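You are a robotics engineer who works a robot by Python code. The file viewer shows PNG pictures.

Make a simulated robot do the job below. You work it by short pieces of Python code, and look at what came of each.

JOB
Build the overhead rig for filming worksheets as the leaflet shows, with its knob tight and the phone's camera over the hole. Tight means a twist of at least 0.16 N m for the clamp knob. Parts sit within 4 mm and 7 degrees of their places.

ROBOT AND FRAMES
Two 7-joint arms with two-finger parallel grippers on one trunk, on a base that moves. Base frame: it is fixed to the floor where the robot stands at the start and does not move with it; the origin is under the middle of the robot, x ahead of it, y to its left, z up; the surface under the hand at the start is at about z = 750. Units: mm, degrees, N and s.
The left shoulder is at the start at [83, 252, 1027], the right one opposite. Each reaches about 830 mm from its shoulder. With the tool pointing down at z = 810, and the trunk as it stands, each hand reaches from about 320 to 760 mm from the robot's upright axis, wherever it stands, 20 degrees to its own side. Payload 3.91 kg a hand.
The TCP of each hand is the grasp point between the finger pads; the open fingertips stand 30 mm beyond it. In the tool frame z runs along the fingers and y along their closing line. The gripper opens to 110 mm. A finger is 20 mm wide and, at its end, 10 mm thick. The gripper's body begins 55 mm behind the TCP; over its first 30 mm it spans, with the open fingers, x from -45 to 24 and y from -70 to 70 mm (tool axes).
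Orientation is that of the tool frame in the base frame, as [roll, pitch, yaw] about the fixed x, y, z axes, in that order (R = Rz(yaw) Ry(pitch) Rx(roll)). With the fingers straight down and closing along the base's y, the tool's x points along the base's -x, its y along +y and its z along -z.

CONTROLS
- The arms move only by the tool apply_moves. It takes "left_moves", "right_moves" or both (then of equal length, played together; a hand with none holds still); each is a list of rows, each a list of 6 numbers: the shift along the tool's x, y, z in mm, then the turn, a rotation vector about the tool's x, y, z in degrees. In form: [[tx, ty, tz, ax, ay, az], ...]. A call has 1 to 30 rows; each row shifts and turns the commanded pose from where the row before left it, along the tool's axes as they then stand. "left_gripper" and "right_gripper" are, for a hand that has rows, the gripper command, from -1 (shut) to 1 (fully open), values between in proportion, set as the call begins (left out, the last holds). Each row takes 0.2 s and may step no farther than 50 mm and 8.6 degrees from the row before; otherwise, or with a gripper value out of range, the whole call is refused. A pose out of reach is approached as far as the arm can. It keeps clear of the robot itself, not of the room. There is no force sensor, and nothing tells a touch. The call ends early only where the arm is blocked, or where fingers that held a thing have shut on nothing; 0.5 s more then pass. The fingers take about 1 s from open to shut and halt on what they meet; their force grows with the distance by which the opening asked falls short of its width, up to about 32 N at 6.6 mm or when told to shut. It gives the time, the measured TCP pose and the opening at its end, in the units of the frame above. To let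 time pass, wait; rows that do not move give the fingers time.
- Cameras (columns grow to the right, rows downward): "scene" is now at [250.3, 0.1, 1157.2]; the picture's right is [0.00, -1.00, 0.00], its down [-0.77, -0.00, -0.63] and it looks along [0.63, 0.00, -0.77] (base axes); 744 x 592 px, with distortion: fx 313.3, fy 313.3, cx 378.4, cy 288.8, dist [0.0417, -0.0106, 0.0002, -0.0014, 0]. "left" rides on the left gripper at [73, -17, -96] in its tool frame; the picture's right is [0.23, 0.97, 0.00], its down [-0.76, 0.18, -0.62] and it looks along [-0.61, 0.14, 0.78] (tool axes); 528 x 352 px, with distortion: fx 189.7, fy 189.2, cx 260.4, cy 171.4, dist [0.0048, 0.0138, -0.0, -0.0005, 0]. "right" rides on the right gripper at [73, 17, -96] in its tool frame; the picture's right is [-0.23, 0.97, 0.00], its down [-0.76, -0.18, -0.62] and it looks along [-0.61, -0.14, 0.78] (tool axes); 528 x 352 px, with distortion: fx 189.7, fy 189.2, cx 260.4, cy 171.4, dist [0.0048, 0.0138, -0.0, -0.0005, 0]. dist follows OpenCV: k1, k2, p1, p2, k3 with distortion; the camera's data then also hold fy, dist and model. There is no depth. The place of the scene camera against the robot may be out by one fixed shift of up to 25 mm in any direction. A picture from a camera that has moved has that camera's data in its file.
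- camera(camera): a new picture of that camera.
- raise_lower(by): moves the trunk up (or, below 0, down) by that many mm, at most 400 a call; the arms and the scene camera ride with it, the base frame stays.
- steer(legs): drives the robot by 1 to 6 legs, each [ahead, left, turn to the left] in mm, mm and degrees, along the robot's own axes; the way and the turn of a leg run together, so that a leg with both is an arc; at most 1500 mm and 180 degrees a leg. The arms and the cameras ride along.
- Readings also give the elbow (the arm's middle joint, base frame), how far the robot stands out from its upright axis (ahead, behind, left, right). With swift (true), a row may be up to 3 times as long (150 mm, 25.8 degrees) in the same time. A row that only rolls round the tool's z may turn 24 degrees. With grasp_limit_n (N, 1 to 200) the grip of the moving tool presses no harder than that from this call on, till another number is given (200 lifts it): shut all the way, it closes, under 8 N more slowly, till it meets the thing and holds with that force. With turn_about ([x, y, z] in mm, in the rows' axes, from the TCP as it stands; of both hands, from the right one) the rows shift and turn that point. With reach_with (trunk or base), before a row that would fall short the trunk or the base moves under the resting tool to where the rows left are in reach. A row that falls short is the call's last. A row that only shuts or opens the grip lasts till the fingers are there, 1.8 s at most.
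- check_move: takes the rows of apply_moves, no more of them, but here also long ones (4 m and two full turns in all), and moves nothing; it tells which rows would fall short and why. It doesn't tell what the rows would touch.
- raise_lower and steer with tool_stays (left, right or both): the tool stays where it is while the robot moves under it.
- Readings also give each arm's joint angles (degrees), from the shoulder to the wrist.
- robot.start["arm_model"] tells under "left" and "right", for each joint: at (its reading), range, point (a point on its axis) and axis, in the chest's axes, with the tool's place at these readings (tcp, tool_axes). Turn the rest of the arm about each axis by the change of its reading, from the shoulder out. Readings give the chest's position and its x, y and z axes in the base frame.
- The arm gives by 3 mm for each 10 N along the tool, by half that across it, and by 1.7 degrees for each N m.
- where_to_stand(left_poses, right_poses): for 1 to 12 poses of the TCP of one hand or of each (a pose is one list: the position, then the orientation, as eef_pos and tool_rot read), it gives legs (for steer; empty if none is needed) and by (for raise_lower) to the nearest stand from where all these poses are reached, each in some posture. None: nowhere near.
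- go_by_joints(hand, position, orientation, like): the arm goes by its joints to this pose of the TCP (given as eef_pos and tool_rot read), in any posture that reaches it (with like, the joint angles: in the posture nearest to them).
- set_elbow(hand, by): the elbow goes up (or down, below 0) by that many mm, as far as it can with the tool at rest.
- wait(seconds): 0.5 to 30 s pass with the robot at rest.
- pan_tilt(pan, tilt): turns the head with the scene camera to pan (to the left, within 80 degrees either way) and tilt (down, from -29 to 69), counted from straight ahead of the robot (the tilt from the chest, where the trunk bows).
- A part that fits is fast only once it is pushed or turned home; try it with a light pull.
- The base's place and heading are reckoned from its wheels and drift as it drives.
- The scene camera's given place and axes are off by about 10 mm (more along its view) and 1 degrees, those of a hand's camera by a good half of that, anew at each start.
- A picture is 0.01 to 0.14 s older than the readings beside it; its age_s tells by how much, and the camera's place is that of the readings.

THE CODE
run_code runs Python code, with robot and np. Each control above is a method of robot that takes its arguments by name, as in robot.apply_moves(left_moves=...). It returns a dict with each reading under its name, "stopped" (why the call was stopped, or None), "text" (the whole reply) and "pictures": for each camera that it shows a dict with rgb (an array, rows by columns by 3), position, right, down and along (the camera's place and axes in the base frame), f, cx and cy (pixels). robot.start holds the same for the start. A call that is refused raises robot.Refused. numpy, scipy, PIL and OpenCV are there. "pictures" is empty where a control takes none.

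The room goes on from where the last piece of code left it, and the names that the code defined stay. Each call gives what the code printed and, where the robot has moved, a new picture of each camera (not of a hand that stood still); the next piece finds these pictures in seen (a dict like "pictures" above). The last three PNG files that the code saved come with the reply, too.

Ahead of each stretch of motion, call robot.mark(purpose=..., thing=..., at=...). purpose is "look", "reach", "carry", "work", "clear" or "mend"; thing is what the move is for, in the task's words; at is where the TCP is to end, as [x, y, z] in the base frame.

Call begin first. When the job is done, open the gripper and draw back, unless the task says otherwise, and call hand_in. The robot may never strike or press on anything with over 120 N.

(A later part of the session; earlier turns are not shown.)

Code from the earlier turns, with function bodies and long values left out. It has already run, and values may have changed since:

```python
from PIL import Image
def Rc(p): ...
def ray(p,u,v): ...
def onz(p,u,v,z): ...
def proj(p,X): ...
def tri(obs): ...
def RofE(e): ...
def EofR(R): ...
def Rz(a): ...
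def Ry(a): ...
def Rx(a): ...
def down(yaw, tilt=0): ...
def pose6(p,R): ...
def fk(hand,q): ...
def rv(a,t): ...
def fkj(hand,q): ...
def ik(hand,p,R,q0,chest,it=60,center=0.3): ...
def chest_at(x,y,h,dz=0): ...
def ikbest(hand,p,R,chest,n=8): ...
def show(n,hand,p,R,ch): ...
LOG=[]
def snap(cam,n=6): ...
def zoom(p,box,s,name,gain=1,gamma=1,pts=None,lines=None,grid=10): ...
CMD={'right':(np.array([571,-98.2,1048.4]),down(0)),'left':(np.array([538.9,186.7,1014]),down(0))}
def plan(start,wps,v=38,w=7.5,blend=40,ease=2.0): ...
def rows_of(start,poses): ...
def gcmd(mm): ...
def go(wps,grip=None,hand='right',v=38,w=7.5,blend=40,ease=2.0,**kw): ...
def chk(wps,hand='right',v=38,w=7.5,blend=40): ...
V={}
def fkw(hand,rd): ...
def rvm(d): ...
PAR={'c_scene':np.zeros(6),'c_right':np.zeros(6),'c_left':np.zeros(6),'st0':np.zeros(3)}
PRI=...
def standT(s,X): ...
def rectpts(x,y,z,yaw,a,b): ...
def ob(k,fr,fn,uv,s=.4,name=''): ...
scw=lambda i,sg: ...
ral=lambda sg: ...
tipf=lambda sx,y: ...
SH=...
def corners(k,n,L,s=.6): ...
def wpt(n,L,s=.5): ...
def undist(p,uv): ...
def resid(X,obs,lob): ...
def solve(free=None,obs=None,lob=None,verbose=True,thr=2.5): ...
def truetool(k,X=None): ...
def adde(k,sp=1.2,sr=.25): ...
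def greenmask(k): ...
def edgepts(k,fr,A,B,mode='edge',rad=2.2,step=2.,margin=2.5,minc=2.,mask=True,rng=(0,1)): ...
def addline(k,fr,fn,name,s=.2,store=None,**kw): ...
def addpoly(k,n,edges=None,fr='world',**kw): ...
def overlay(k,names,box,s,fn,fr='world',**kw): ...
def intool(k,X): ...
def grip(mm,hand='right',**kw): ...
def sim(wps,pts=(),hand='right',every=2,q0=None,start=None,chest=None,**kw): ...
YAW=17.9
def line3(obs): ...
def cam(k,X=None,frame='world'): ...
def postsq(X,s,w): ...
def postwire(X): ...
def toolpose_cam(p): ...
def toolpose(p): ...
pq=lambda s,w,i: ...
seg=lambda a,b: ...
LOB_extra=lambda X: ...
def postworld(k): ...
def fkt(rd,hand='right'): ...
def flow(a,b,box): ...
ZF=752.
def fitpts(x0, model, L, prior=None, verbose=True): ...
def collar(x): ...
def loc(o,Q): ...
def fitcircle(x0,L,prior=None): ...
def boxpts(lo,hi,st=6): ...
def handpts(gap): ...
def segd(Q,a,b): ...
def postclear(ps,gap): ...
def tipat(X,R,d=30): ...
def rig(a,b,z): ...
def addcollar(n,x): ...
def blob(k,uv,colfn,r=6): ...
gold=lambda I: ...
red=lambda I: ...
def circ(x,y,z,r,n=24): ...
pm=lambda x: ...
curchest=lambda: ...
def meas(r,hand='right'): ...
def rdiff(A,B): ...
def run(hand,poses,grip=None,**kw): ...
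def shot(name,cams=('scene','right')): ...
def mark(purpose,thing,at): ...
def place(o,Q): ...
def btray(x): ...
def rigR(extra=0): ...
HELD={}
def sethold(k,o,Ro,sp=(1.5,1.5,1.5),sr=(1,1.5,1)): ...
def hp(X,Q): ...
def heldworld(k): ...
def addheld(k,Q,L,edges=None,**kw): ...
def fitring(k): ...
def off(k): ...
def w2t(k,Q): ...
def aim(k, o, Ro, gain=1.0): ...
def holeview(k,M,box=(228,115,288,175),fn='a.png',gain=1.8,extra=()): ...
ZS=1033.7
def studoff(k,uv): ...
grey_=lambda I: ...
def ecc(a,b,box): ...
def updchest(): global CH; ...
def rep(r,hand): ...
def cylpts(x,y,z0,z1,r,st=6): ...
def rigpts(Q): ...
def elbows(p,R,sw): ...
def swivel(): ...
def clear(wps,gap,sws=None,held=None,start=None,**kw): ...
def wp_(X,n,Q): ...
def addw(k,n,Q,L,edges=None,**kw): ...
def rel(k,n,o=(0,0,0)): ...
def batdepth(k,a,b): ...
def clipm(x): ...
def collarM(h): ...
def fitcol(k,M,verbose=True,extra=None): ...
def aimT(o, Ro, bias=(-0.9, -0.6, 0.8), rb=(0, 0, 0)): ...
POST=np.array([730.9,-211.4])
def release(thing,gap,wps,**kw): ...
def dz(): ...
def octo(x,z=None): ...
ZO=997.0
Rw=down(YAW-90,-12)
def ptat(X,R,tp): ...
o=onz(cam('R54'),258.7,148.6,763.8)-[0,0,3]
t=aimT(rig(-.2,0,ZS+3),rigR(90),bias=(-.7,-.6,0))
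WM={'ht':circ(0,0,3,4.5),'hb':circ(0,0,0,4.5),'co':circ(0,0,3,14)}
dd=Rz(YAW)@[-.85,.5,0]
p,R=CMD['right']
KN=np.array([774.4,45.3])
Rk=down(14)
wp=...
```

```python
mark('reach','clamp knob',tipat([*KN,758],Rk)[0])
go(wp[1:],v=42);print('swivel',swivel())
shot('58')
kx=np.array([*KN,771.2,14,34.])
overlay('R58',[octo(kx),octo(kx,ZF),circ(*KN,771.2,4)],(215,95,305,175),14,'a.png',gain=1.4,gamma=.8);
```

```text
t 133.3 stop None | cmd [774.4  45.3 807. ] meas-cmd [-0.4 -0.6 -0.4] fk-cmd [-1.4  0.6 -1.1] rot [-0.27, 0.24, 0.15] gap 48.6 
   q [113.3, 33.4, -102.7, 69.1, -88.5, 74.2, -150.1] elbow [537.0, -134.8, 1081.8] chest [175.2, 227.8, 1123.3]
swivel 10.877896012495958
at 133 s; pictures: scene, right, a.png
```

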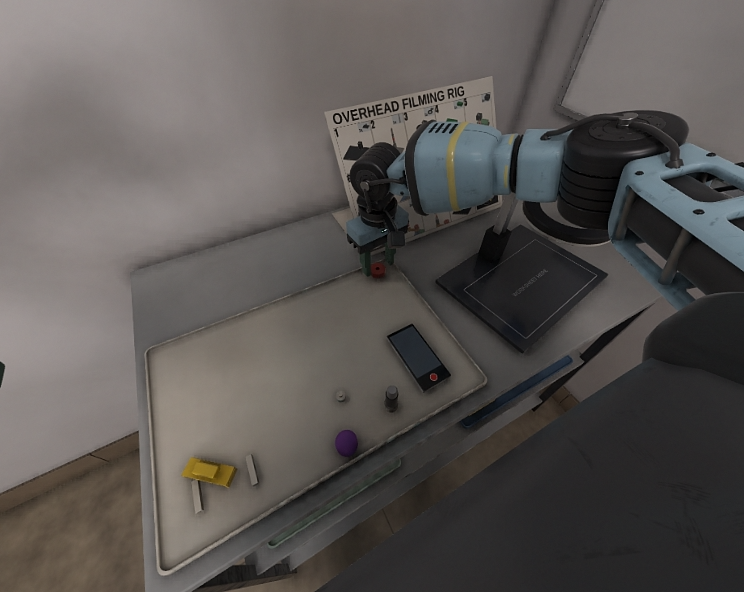

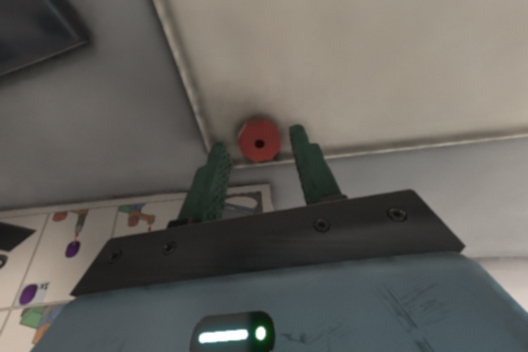

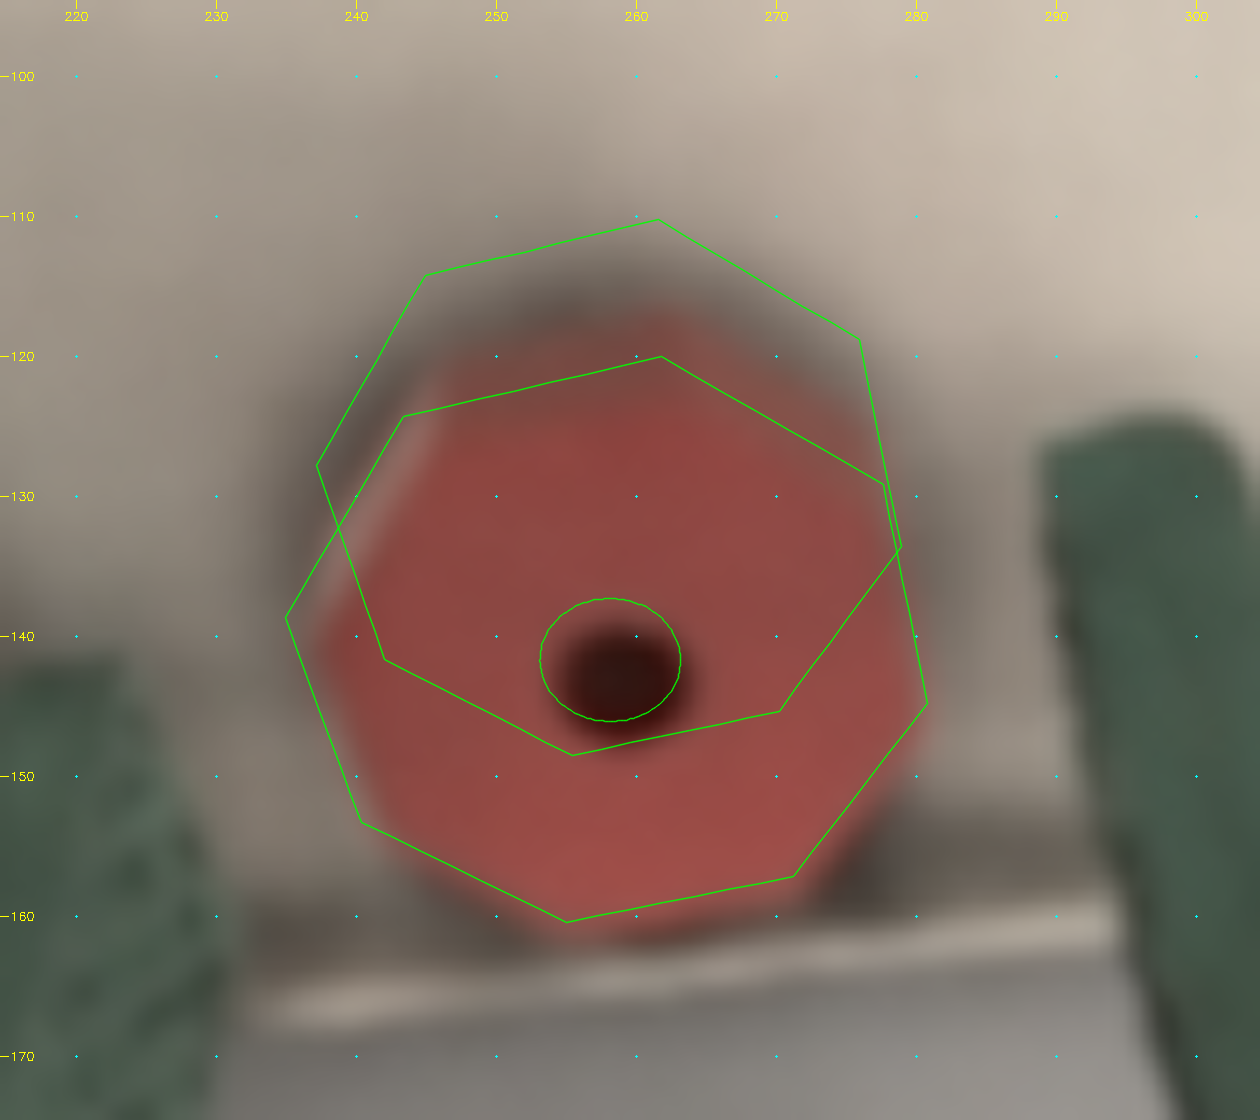

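```python
PAR['kn']=np.array([775.3,46.3,771.2,14,33.]);PRI['kn']=(PAR['kn'].copy(),np.array([3,3,2,3,2.]));SH['kn']=lambda X:octo(X['kn'])
L=[];O=[]
for k in('R58','R8','R19','R31'): V[k].pop('e',None);adde(k,.7,.2)
hole=lambda X:X['kn'][:3]
for k,u,v in[('R58',259.2,143.3),('R31',47.8,40.6),('R19',116.7,91.3),('R8',331.5,112.6),('S5',353.8,269.9),('R5',331.2,148.2)]: O.append((k,'world',hole,np.array([u,v]),.25,'hole'))
for k in('S10','S16'): O.append((k,'world',hole,np.array(blob(k,proj(cam(k),PAR['kn'][:3])[0],lambda I:I[...,0].max()-I[...,0],3)),.25,'hole'))
fr=['kn','e_R58','e_R8','e_R19','e_R31'];solve(fr,O,L,False)
addpoly('R58','kn',[0,1,4,5,6,7],store=L,s=.3,minc=1);addpoly('R31','kn',store=L,s=.4);addpoly('R19','kn',store=L,s=.4)
for k in('R19','R31'): addpoly(k,'scr',rad=1.5,s=.3,store=L)
solve(fr,O,L)
print(w2t('R58',PAR['kn'][:3]),EofR(truetool('R58')[1]))
```

```text
rms 0.61 97
  kn [774.58, 46.39, 771.3, 14.32, 33.09] +- [0.34, 0.27, 0.4, 1.54, 0.23]
  e_R58 [-1.2, 0.25, -0.19, 0.02, 0.06, 0.0] +- [0.5, 0.31, 0.63, 0.2, 0.2, 0.2]
  e_R8 [0.41, -0.04, -0.1, -0.05, -0.05, -0.18] +- [0.68, 0.68, 0.63, 0.14, 0.2, 0.16]
  e_R19 [-0.14, 0.11, -0.1, 0.02, -0.08, 0.19] +- [0.63, 0.61, 0.63, 0.11, 0.11, 0.12]
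  e_R31 [0.22, 0.44, 0.28, 0.19, -0.32, 0.22] +- [0.64, 0.71, 0.69, 0.13, 0.14, 0.15]
  bad: []
[-2.6  0.  34.9] [-179.9   -0.4 -165.9]
at 133 s; pictures: none, as the robot has not moved
```

```python
p,R=CMD['right']
go([(p+Rz(14)@[2.3,.3,-16.5],R)],v=10)
grip(0)
shot('59')
KM={'t':octo([0,0,0,0,33.0]),'b':octo([0,0,-13,0,33.0]),'hole':circ(0,0,0,3.8)}
sethold('R59',PAR['kn'][:3]+[1.2,-.2,.2],Rz(14),(1.5,.7,.8),(.3,.3,.5))
def darkc(k,uv,r=7): return np.array(blob(k,uv,lambda I:I[...,0].max()-I[...,0],r))
def fitknob(k,hole=True):
    O=[(k,'right',lambda X:hp(X,[0,0,0]),darkc(k,proj(cam(k,PAR,'right'),hp(PAR,[0,0,0]))[0]),.25,'hole')] if hole else []
    if hole: solve(['h'],O,[],False)
    L=[];addheld(k,KM['t'],L,[0,4,6,7],s=.3,minc=1);solve(['h'],O,L)
fitknob('R59')
overlay('R59',[hp(PAR,KM[n]) for n in KM],(215,105,305,185),14,'a.png',fr='right',gain=1.4,gamma=.8);
```

```text
t 134.4 stop None | cmd [776.6  46.1 790.5] meas-cmd [ 0.7  0.6 -0.8] fk-cmd [-0.1 -0.3  0.7] rot [-0.27, 0.24, 0.05] gap 48.6 
   q [111.7, 32.4, -102.7, 66.8, -88.9, 72.8, -151.1] elbow [537.7, -130.7, 1071.5] chest [175.1, 227.8, 1123.3]
t 135.2 stop None | cmd [776.6  46.1 790.5] meas-cmd [ 0.8  0.7 -0.7] fk-cmd [-0.1 -0.8  0.7] rot [-0.27, 0.24, 0.15] gap 32.7 
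   q [111.7, 32.4, -102.7, 66.8, -89.0, 72.9, -151.0] elbow [537.7, -130.7, 1071.5] chest [175.1, 227.8, 1123.3]
rms 1.31 16
  h [0.48, -0.1, 17.91, 0.03, -0.11, 0.03] +- [0.63, 0.22, 0.89, 0.3, 0.31, 0.49]
  bad: [('R59', 'h7', [1.3, 1.7])]
at 135 s; pictures: scene, right, a.png
```

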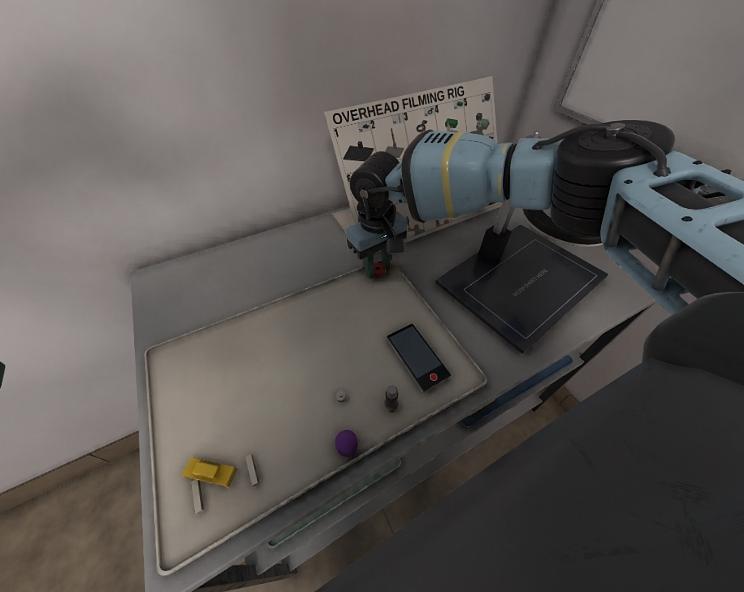

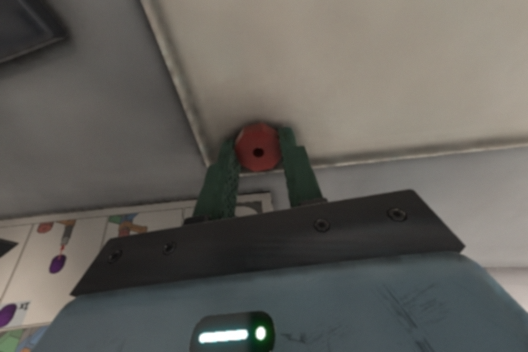

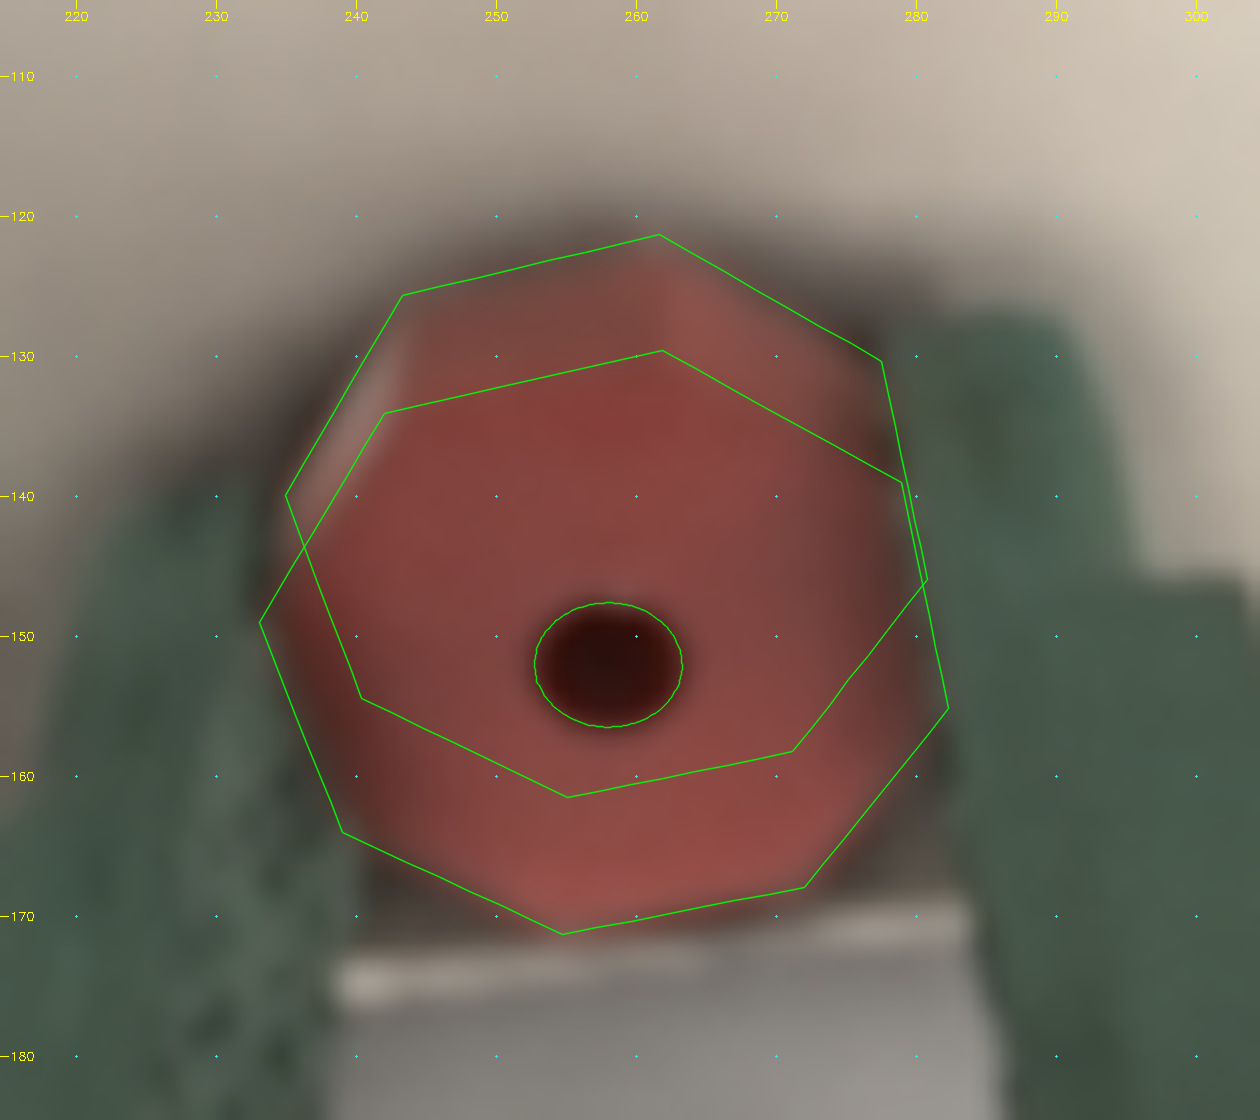

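```python
zoom(V['S59'],(0,0,744,592),1.6,'a.png',grid=50);zoom(V['R59'],(0,0,528,352),2,'b.png',grid=50,gain=1.3)
```

```text
at 135 s; pictures: a.png, b.png
```

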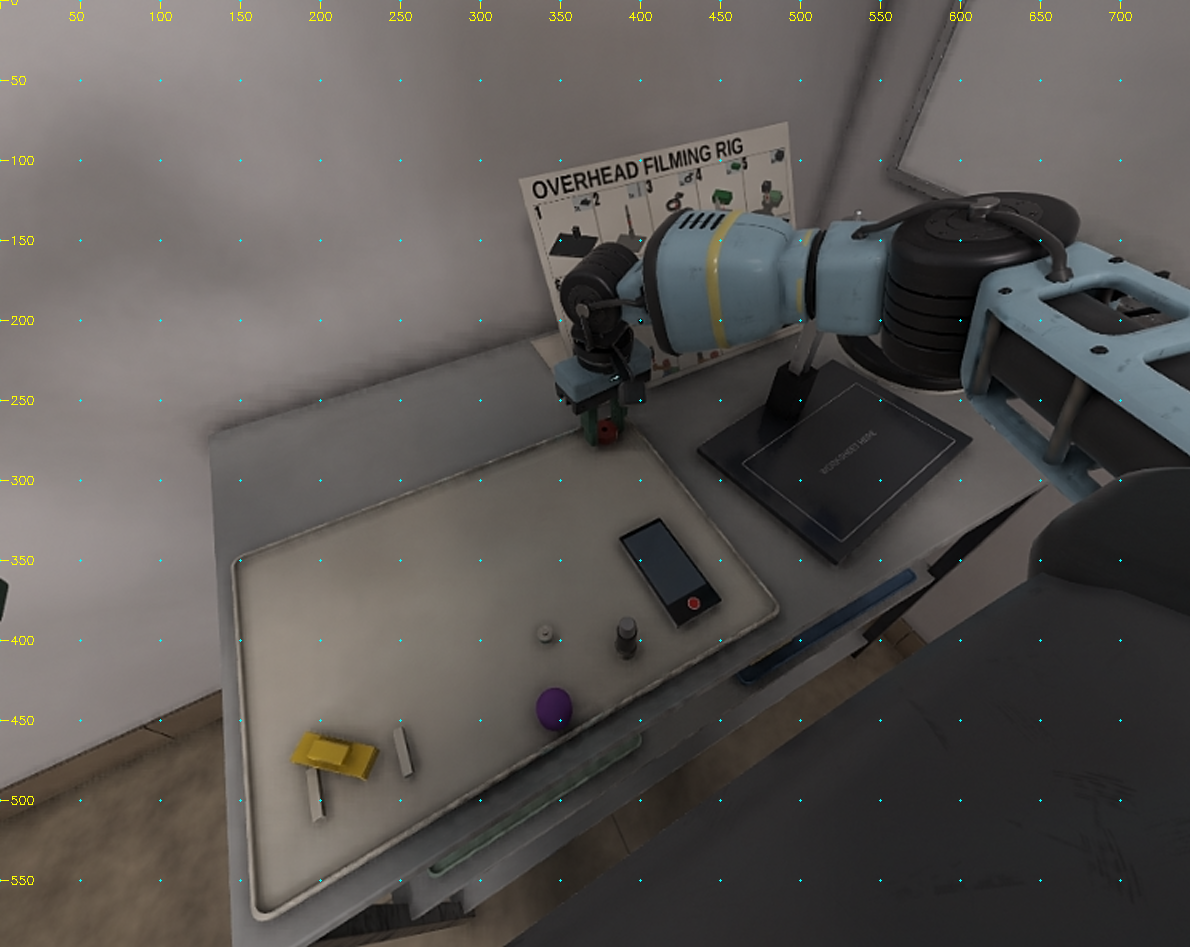

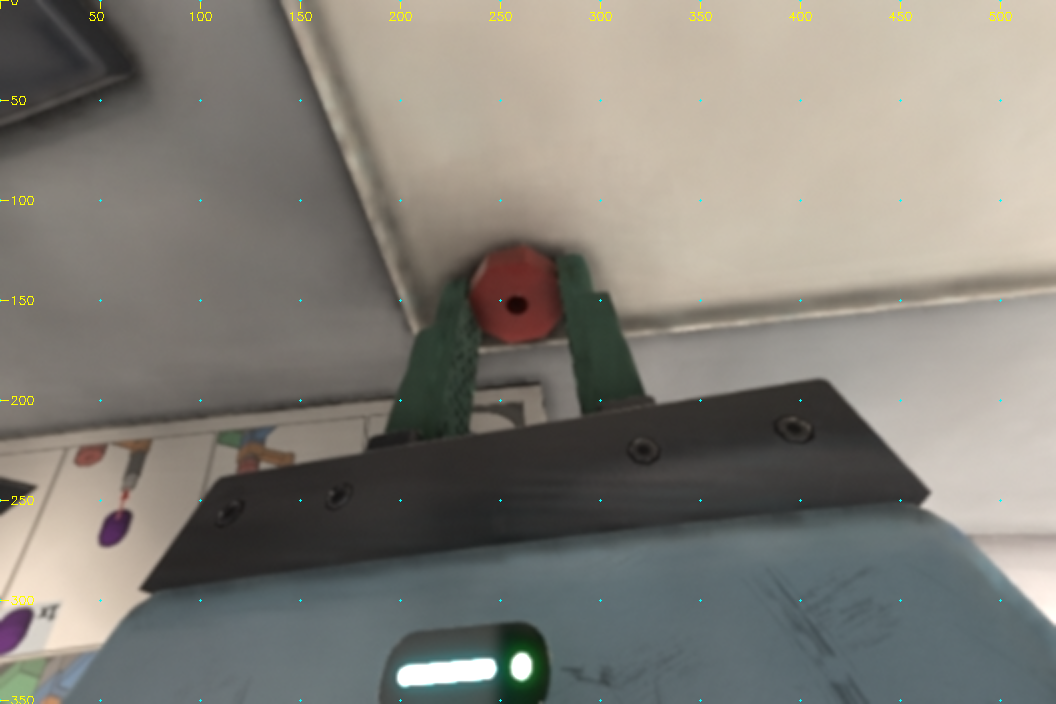

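```python
HK=hp(PAR,cylpts(0,0,-19.3,0,18,4))
R1=down(0)
Ro=R1@HELD['R0']@rvm(PAR['h'][3:]);print(PAR['h'],EofR(Ro))
T=aimT(rig(0,0,1033.7+19.3+12),Rz(0),bias=(-.5,-.4,.5));print(T[0],EofR(T[1]),EofR(R1))
p0,R0=CMD['right']
T=(T[0],R1)
W=[(p0+[0,0,60],R0),(np.array([750,-40,1075]),down(6)),(T[0]+[3,30,10],R1),(T[0],R1,15)]
sim(W);clear(W,33,held=HK);chk(W)
print([ (l[1][0].round(1).tolist()) for l in LOG[-12:] if l[1] is not None])
```

```text
[ 0.5 -0.1 17.9  0.  -0.1  0. ] [ 0.2 -0.4  0. ]
[ 732.  -210.8 1082.4] [-179.8   -0.4  180. ] [180.   0. 180.]
0 e0 [ 112.   33. -101.   68.  -90.   74. -151.] el [ 541. -135. 1073.] wr [777.  46. 989.]
2 e0 [ 116.   36.  -97.   72.  -89.   81. -149.] el [ 537. -151. 1099.] wr [ 775.   41. 1051.]
4 e0 [ 122.   41.  -95.   77.  -87.   88. -147.] el [ 526. -176. 1128.] wr [ 767.   16. 1118.]
6 e0 [ 128.   44.  -93.   78.  -84.   95. -146.] el [ 514. -193. 1156.] wr [ 760.   -9. 1184.]
8 e0 [ 135.   46.  -92.   77.  -81.  102. -147.] el [ 501. -205. 1183.] wr [ 752.  -38. 1249.]
10 e0 [ 138.   52.  -93.   76.  -82.  105. -151.] el [ 477. -234. 1189.] wr [ 743. -102. 1273.]
12 e0 [ 140.   58.  -93.   72.  -84.  107. -157.] el [ 455. -257. 1186.] wr [ 736. -170. 1280.]
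14 e0 [ 140.   60.  -93.   71.  -85.  107. -161.] el [ 447. -266. 1182.] wr [ 733. -198. 1277.]
16 e0 [ 139.   61.  -93.   70.  -86.  107. -163.] el [ 444. -270. 1179.] wr [ 732. -211. 1272.]
hand {'fing/post': 22, 'held/post': 15, 'fing/marm': 35, 'held/marm': 28}
  swivel -4 arm clearance 31 at 2/41
  swivel 11 arm clearance 32 at 0/41
  swivel 26 arm clearance 41 at 0/41
17 rows: every row is in reach
[[734.2, -217.2, 1026.7], [734.2, -217.2, 1031.7], [730.3, -216.0, 1085.3], [540.3, 194.8, 790.0], [540.3, 194.8, 790.0], [732.7, -214.3, 1065.6], [731.7, -214.1, 1059.1], [731.7, -214.1, 1047.8], [732.1, -214.4, 1085.5], [774.4, 45.3, 807.0], [776.6, 46.1, 790.5], [776.6, 46.1, 790.5]]
at 135 s; pictures: scene
```

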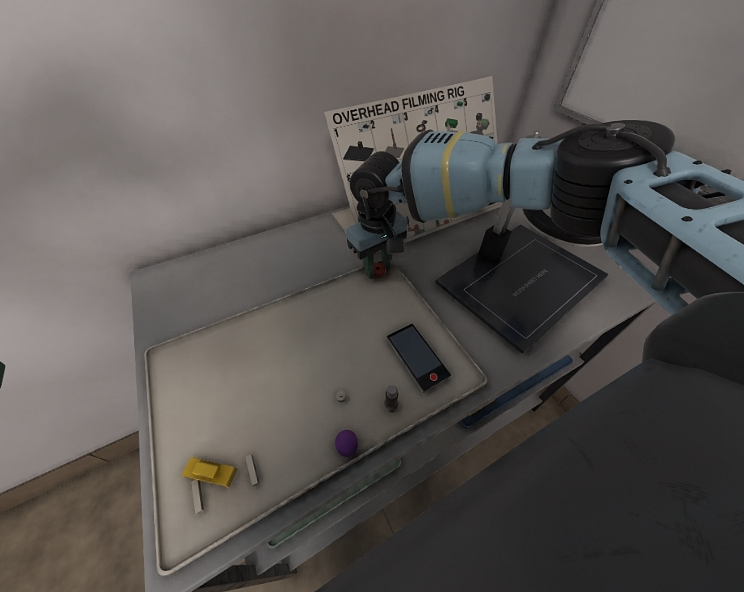

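```python
for k in('R55','R56','R57'): print(k,V[k]['cmd']['right'][0],EofR(V[k]['cmd']['right'][1]),truetool(k)[0],V[k].get('e'))
a=[overlay(k,[circ(*POST,ZS,4),circ(*POST,1021,14)],(215,95,305,185),7,None,gain=1.8,gamma=.8) for k in('R55','R56','R57')]
b=[zoom(V[k],(215,95,305,185),7,None,gain=1.8,gamma=.8) for k in('R55','R56','R57')]
Image.fromarray(np.vstack([np.hstack(a),np.hstack(b)])).save('a.png');print(PAR['e_R16'],PAR['post'],POST)
zoom(V['S57'],(440,40,640,260),5,'b.png',gain=1.6,gamma=.8,grid=20)
```

```text
R55 [ 732.7 -214.3 1065.6] [-179.9  -12.   108. ] [ 732.9 -214.2 1065.7] e_R16
R56 [ 731.7 -214.1 1059.1] [-179.9  -12.   108. ] [ 731.6 -214.1 1059.4] e_R16
R57 [ 732.1 -214.4 1085.5] [180.  -10.  109.9] [ 732.  -214.6 1086.3] None
[-0.4 -0.  -0.4 -0.1  0.   0. ] [ 730.9 -211.4  931.4 1017.8 1033.7] [ 730.9 -211.4]
at 135 s; pictures: a.png, b.png
```

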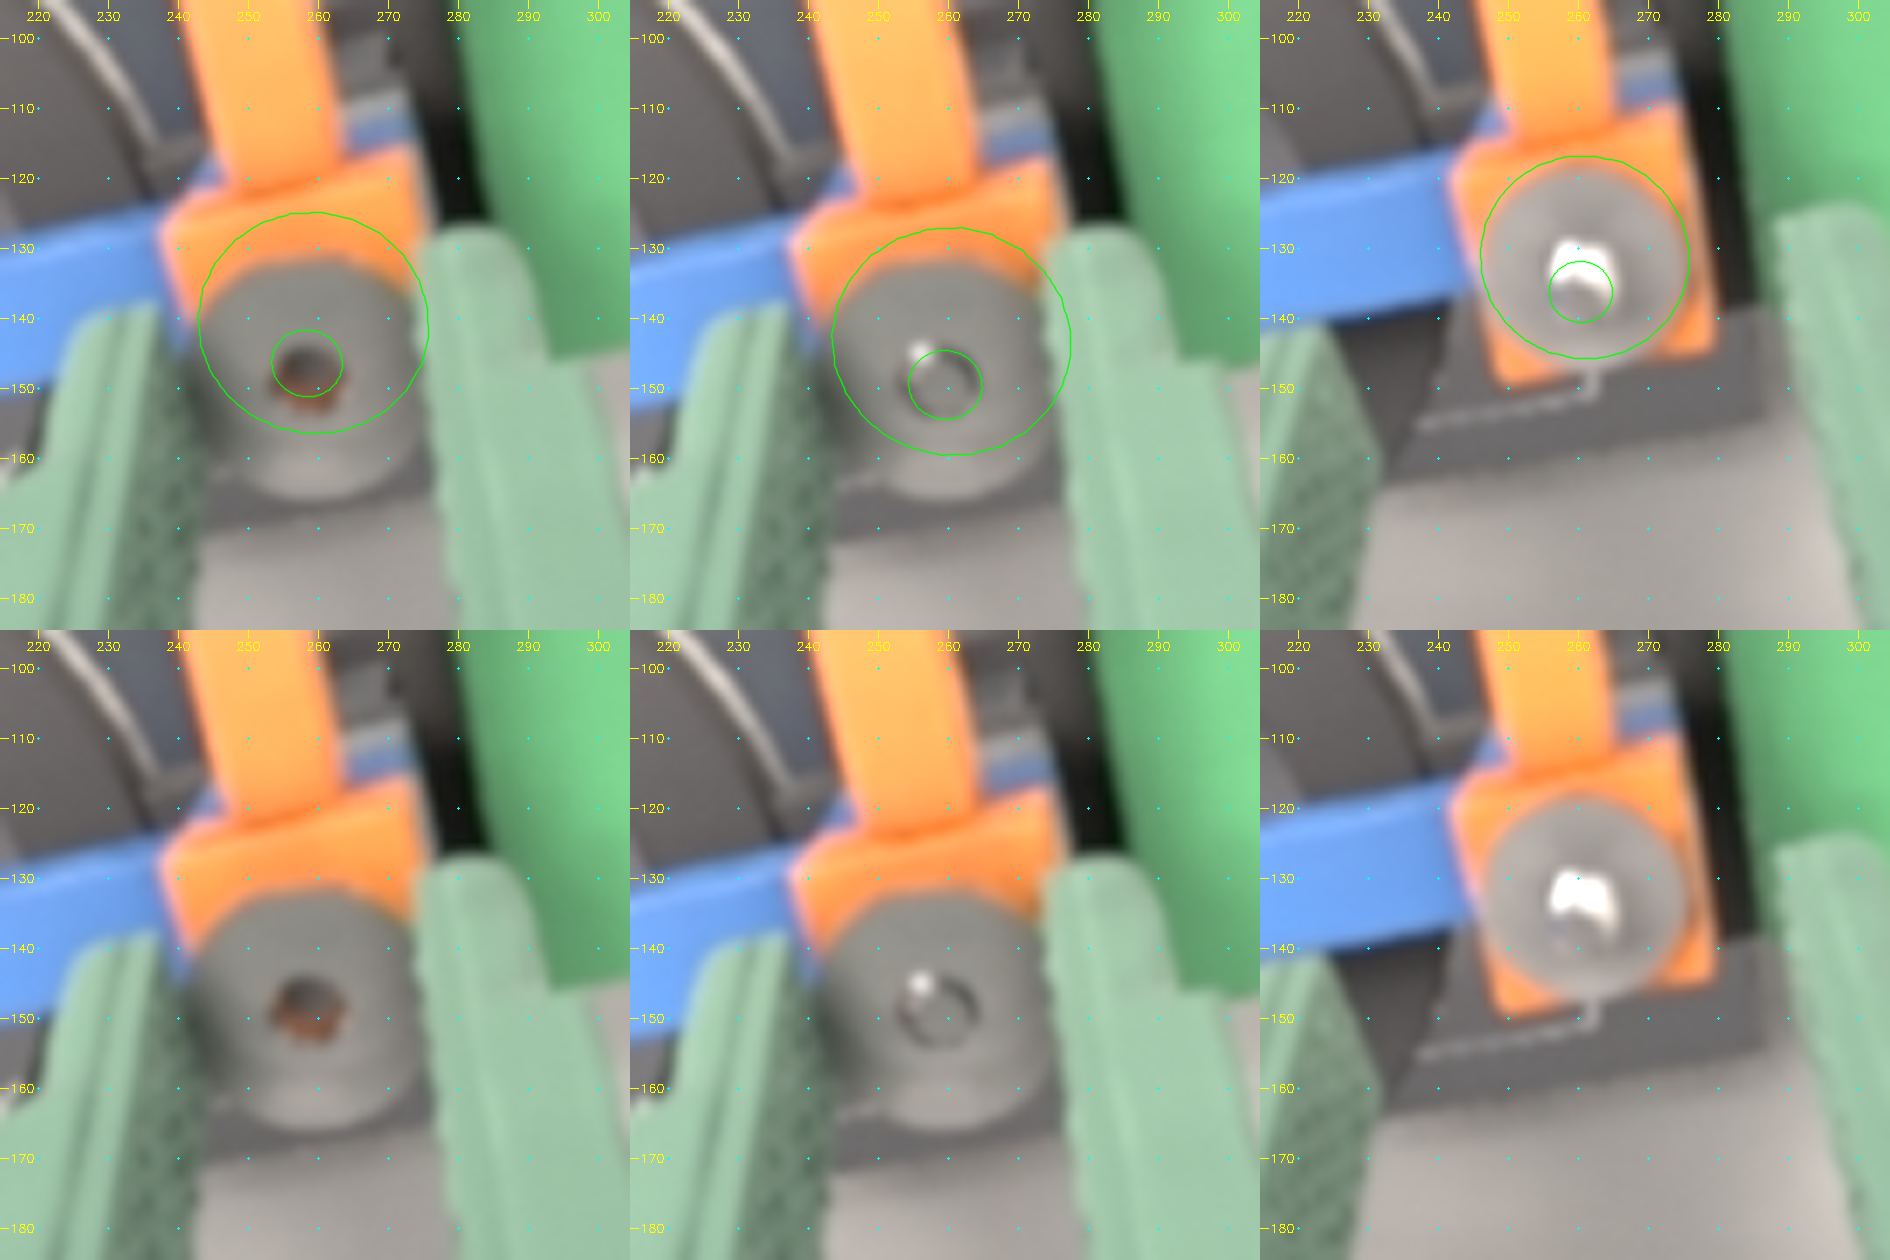

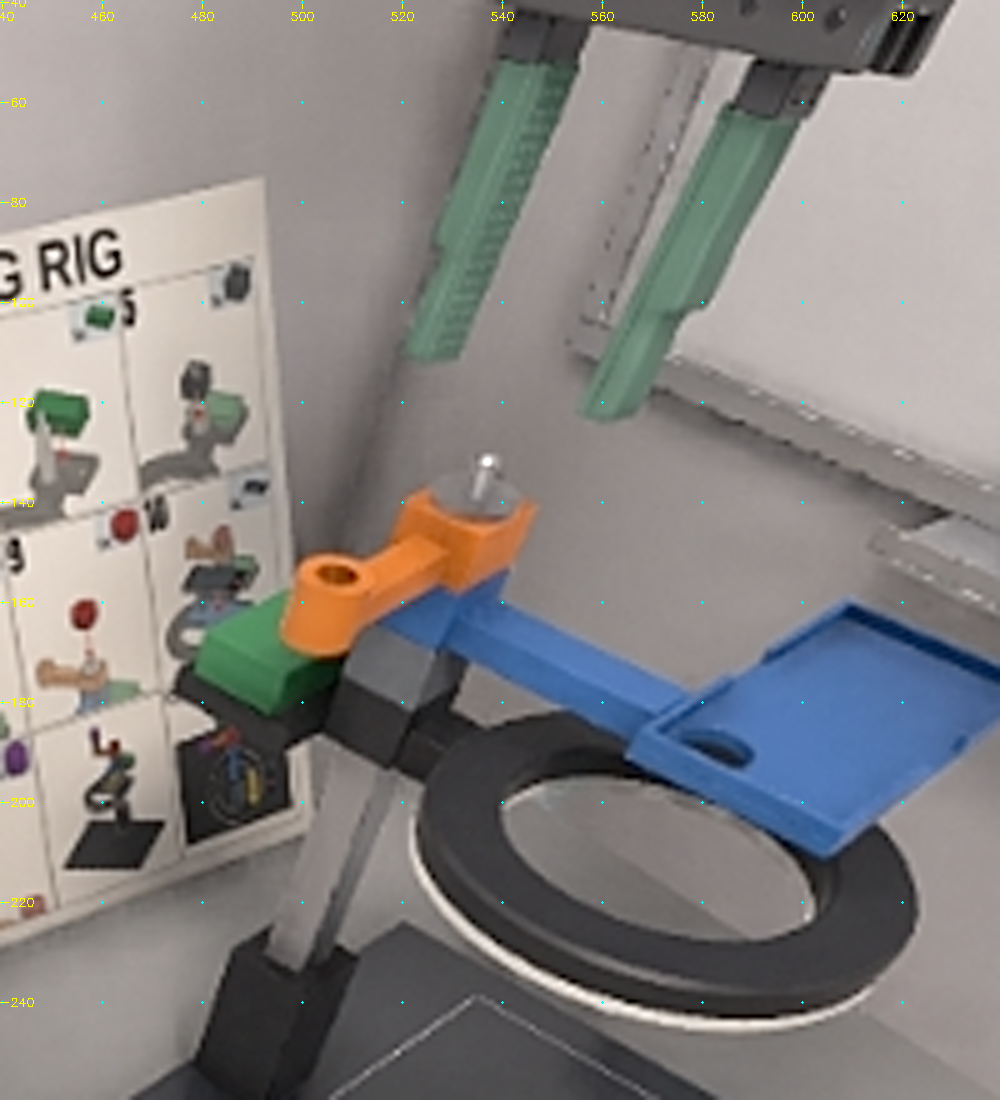

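```python
P1=T[0]+[16,14,2]
W=[(p0+[0,0,60],R0),(np.array([755,-40,1075]),down(6)),(P1+[2,30,6],R1),(P1,R1,20)]
mark('carry','clamp knob',T[0]+[0,0,-13]);go(W);shot('60');V['R60']['e']='e_R16'
fitknob('R60');print(PAR['h']);off('R60')
a=overlay('R60',[circ(*POST,ZS,4),circ(*POST,1021,14)],(215,85,305,185),8,None,gain=1.6,gamma=.8);b=zoom(V['R60'],(215,85,305,185),8,None,gain=1.6,gamma=.8);Image.fromarray(np.hstack([a,b])).save('a.png')
zoom(V['S60'],(480,60,600,180),8,'b.png',gain=1.6,gamma=.8,grid=20)
```

```text
t 138.5 stop None | cmd [ 748.  -196.8 1084.4] meas-cmd [ 1.4  0.4 -0.5] fk-cmd [0.4 1.1 0.8] rot [-0.4, -0.2, -0.05] gap 32.7 
   q [141.8, 56.9, -98.4, 66.1, -83.3, 105.2, -162.7] elbow [452.4, -255.0, 1188.0] chest [176.3, 227.5, 1123.2]
rms 0.87 16
  h [0.85, 0.09, 18.34, -0.01, -0.07, -0.08] +- [0.59, 0.22, 0.81, 0.3, 0.3, 0.5]
  bad: []
[ 0.9  0.1 18.3 -0.  -0.1 -0.1]
held origin in rig [20.29, 9.58, 1065.89] rot [-0.31, -0.41, -18.09]
at 139 s; pictures: scene, right, a.png, b.png
```

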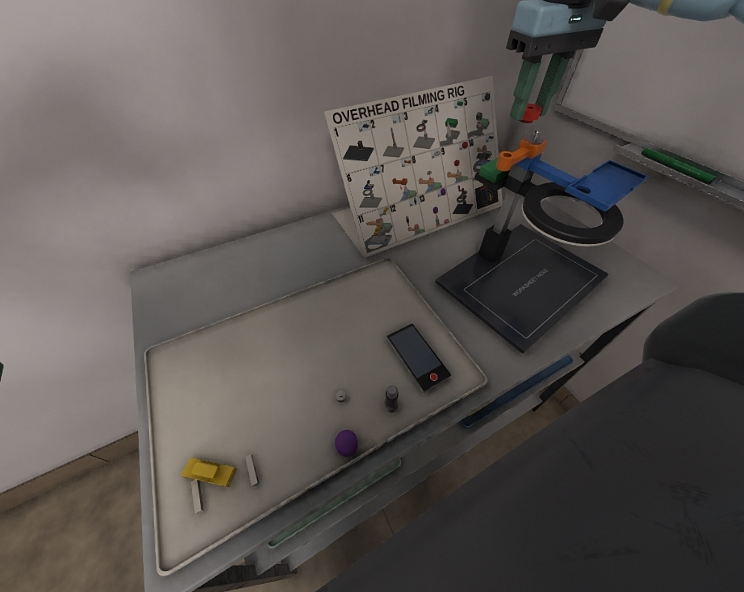

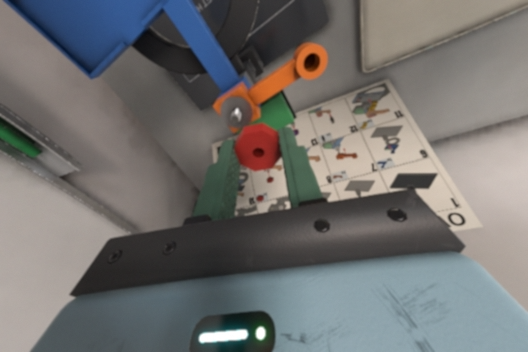

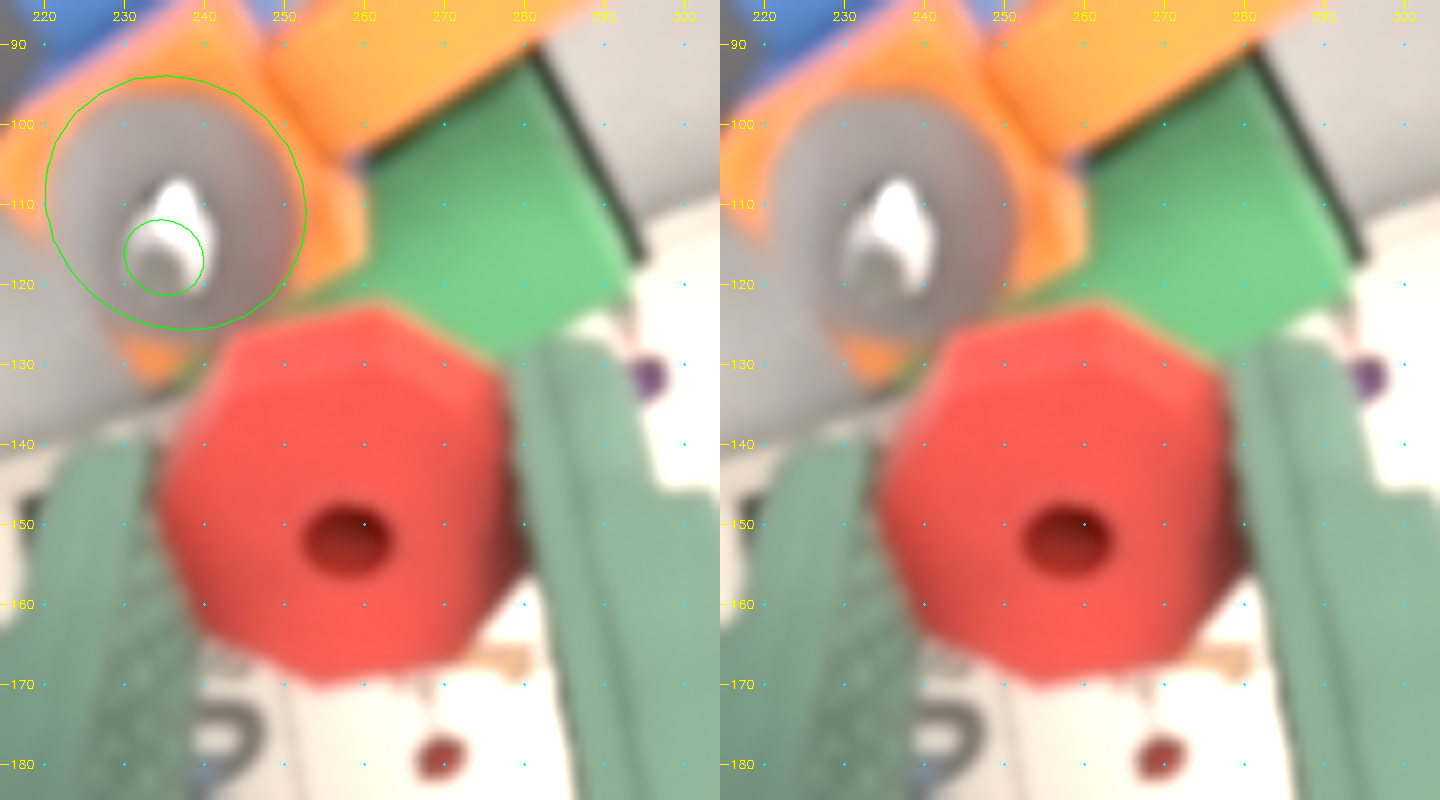

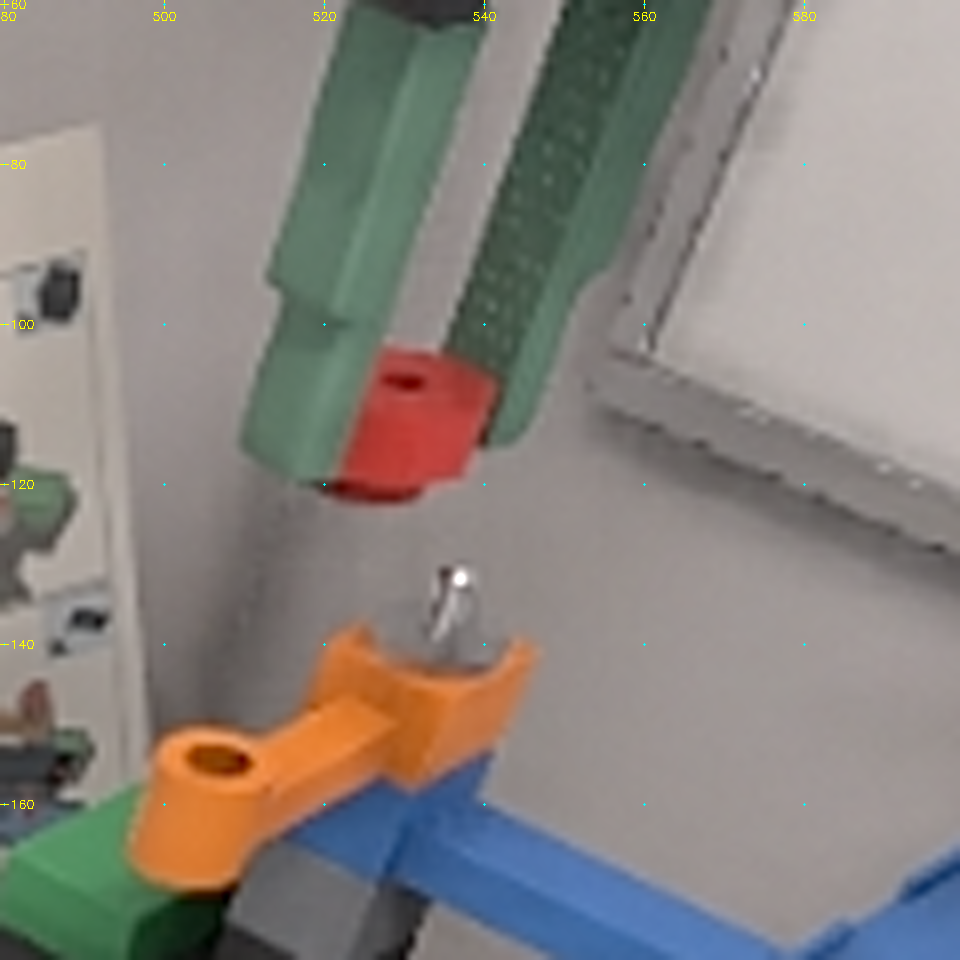

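```python
V['R57']['e']='e_R16'
def circedge(k,x,rr=(-3,3),n=36,fn=None,angs=None,fr='world'):
    c=cam(k,PAR,fr);im=V[k]['f32'];I=fn(im) if fn else im.mean(2);out=[]
    from scipy.ndimage import map_coordinates
    for a in (np.linspace(0,360,n,endpoint=False) if angs is None else angs):
        rs=np.linspace(x[3]+rr[0],x[3]+rr[1],41);Q=np.c_[x[0]+rs*np.cos(np.radians(a)),x[1]+rs*np.sin(np.radians(a)),np.full(41,x[2])];uv=proj(c,Q)
        pr=map_coordinates(I,[uv[:,1],uv[:,0]],order=3);g=np.gradient(pr);i=np.argmax(g[2:-2])+2;out.append((k,*uv[i],pr[-4:].mean()-pr[:4].mean()))
    return out
og=lambda I:(I[...,0]-I[...,2])/(I.sum(2)+1)*300
L=[]
for k in('R57','R60'):
    e=circedge(k,[*POST,1024,13],fn=og);L+=[x[:3] for x in e if x[3]>40];print(len(L))
w=fitcircle([*POST,1024,13],L)
print([k for k in V if k[0]=='S'])
ims=[overlay(k,[circ(*POST,ZS,4)],(510,120,560,170),10,None,gain=1.6,gamma=.8) for k in('S19','S25','S57','S60') if k in V]
ims2=[zoom(V[k],(510,120,560,170),10,None,gain=1.6,gamma=.8) for k in('S19','S25','S57','S60') if k in V]
Image.fromarray(np.vstack([np.hstack(ims),np.hstack(ims2)])).save('a.png')
Image.fromarray(np.hstack([overlay(k,[circ(*w),circ(w[0],w[1],ZS+2,4)],b,12,None,gain=1.3,gamma=.9) for k,b in(('R57',(235,110,290,160)),('R60',(210,88,265,138)))])).save('b.png')
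```

```text
27
57
[730.67, -211.43, 1025.37, 13.49] rms 0.38
['S1', 'S0', 'S2', 'S3', 'S4', 'S5', 'S6', 'S7', 'S8', 'S9', 'S10', 'S11', 'S12', 'S13', 'S14', 'S15', 'S16', 'S17', 'S18', 'S19', 'S20', 'S21', 'S22', 'S23', 'S24', 'S25', 'S26', 'S27', 'S28', 'S29', 'S30', 'S31', 'S32', 'S33', 'S34', 'S35', 'S36', 'S37', 'S38', 'S39', 'S40', 'S41', 'S42', 'S43', 'S44', 'S45', 'S46', 'S47', 'S48', 'S49', 'S50', 'S51', 'S52', 'S53', 'S54', 'S55', 'S56', 'S57', 'S58', 'S59', 'S60']
at 139 s; pictures: a.png, b.png
```

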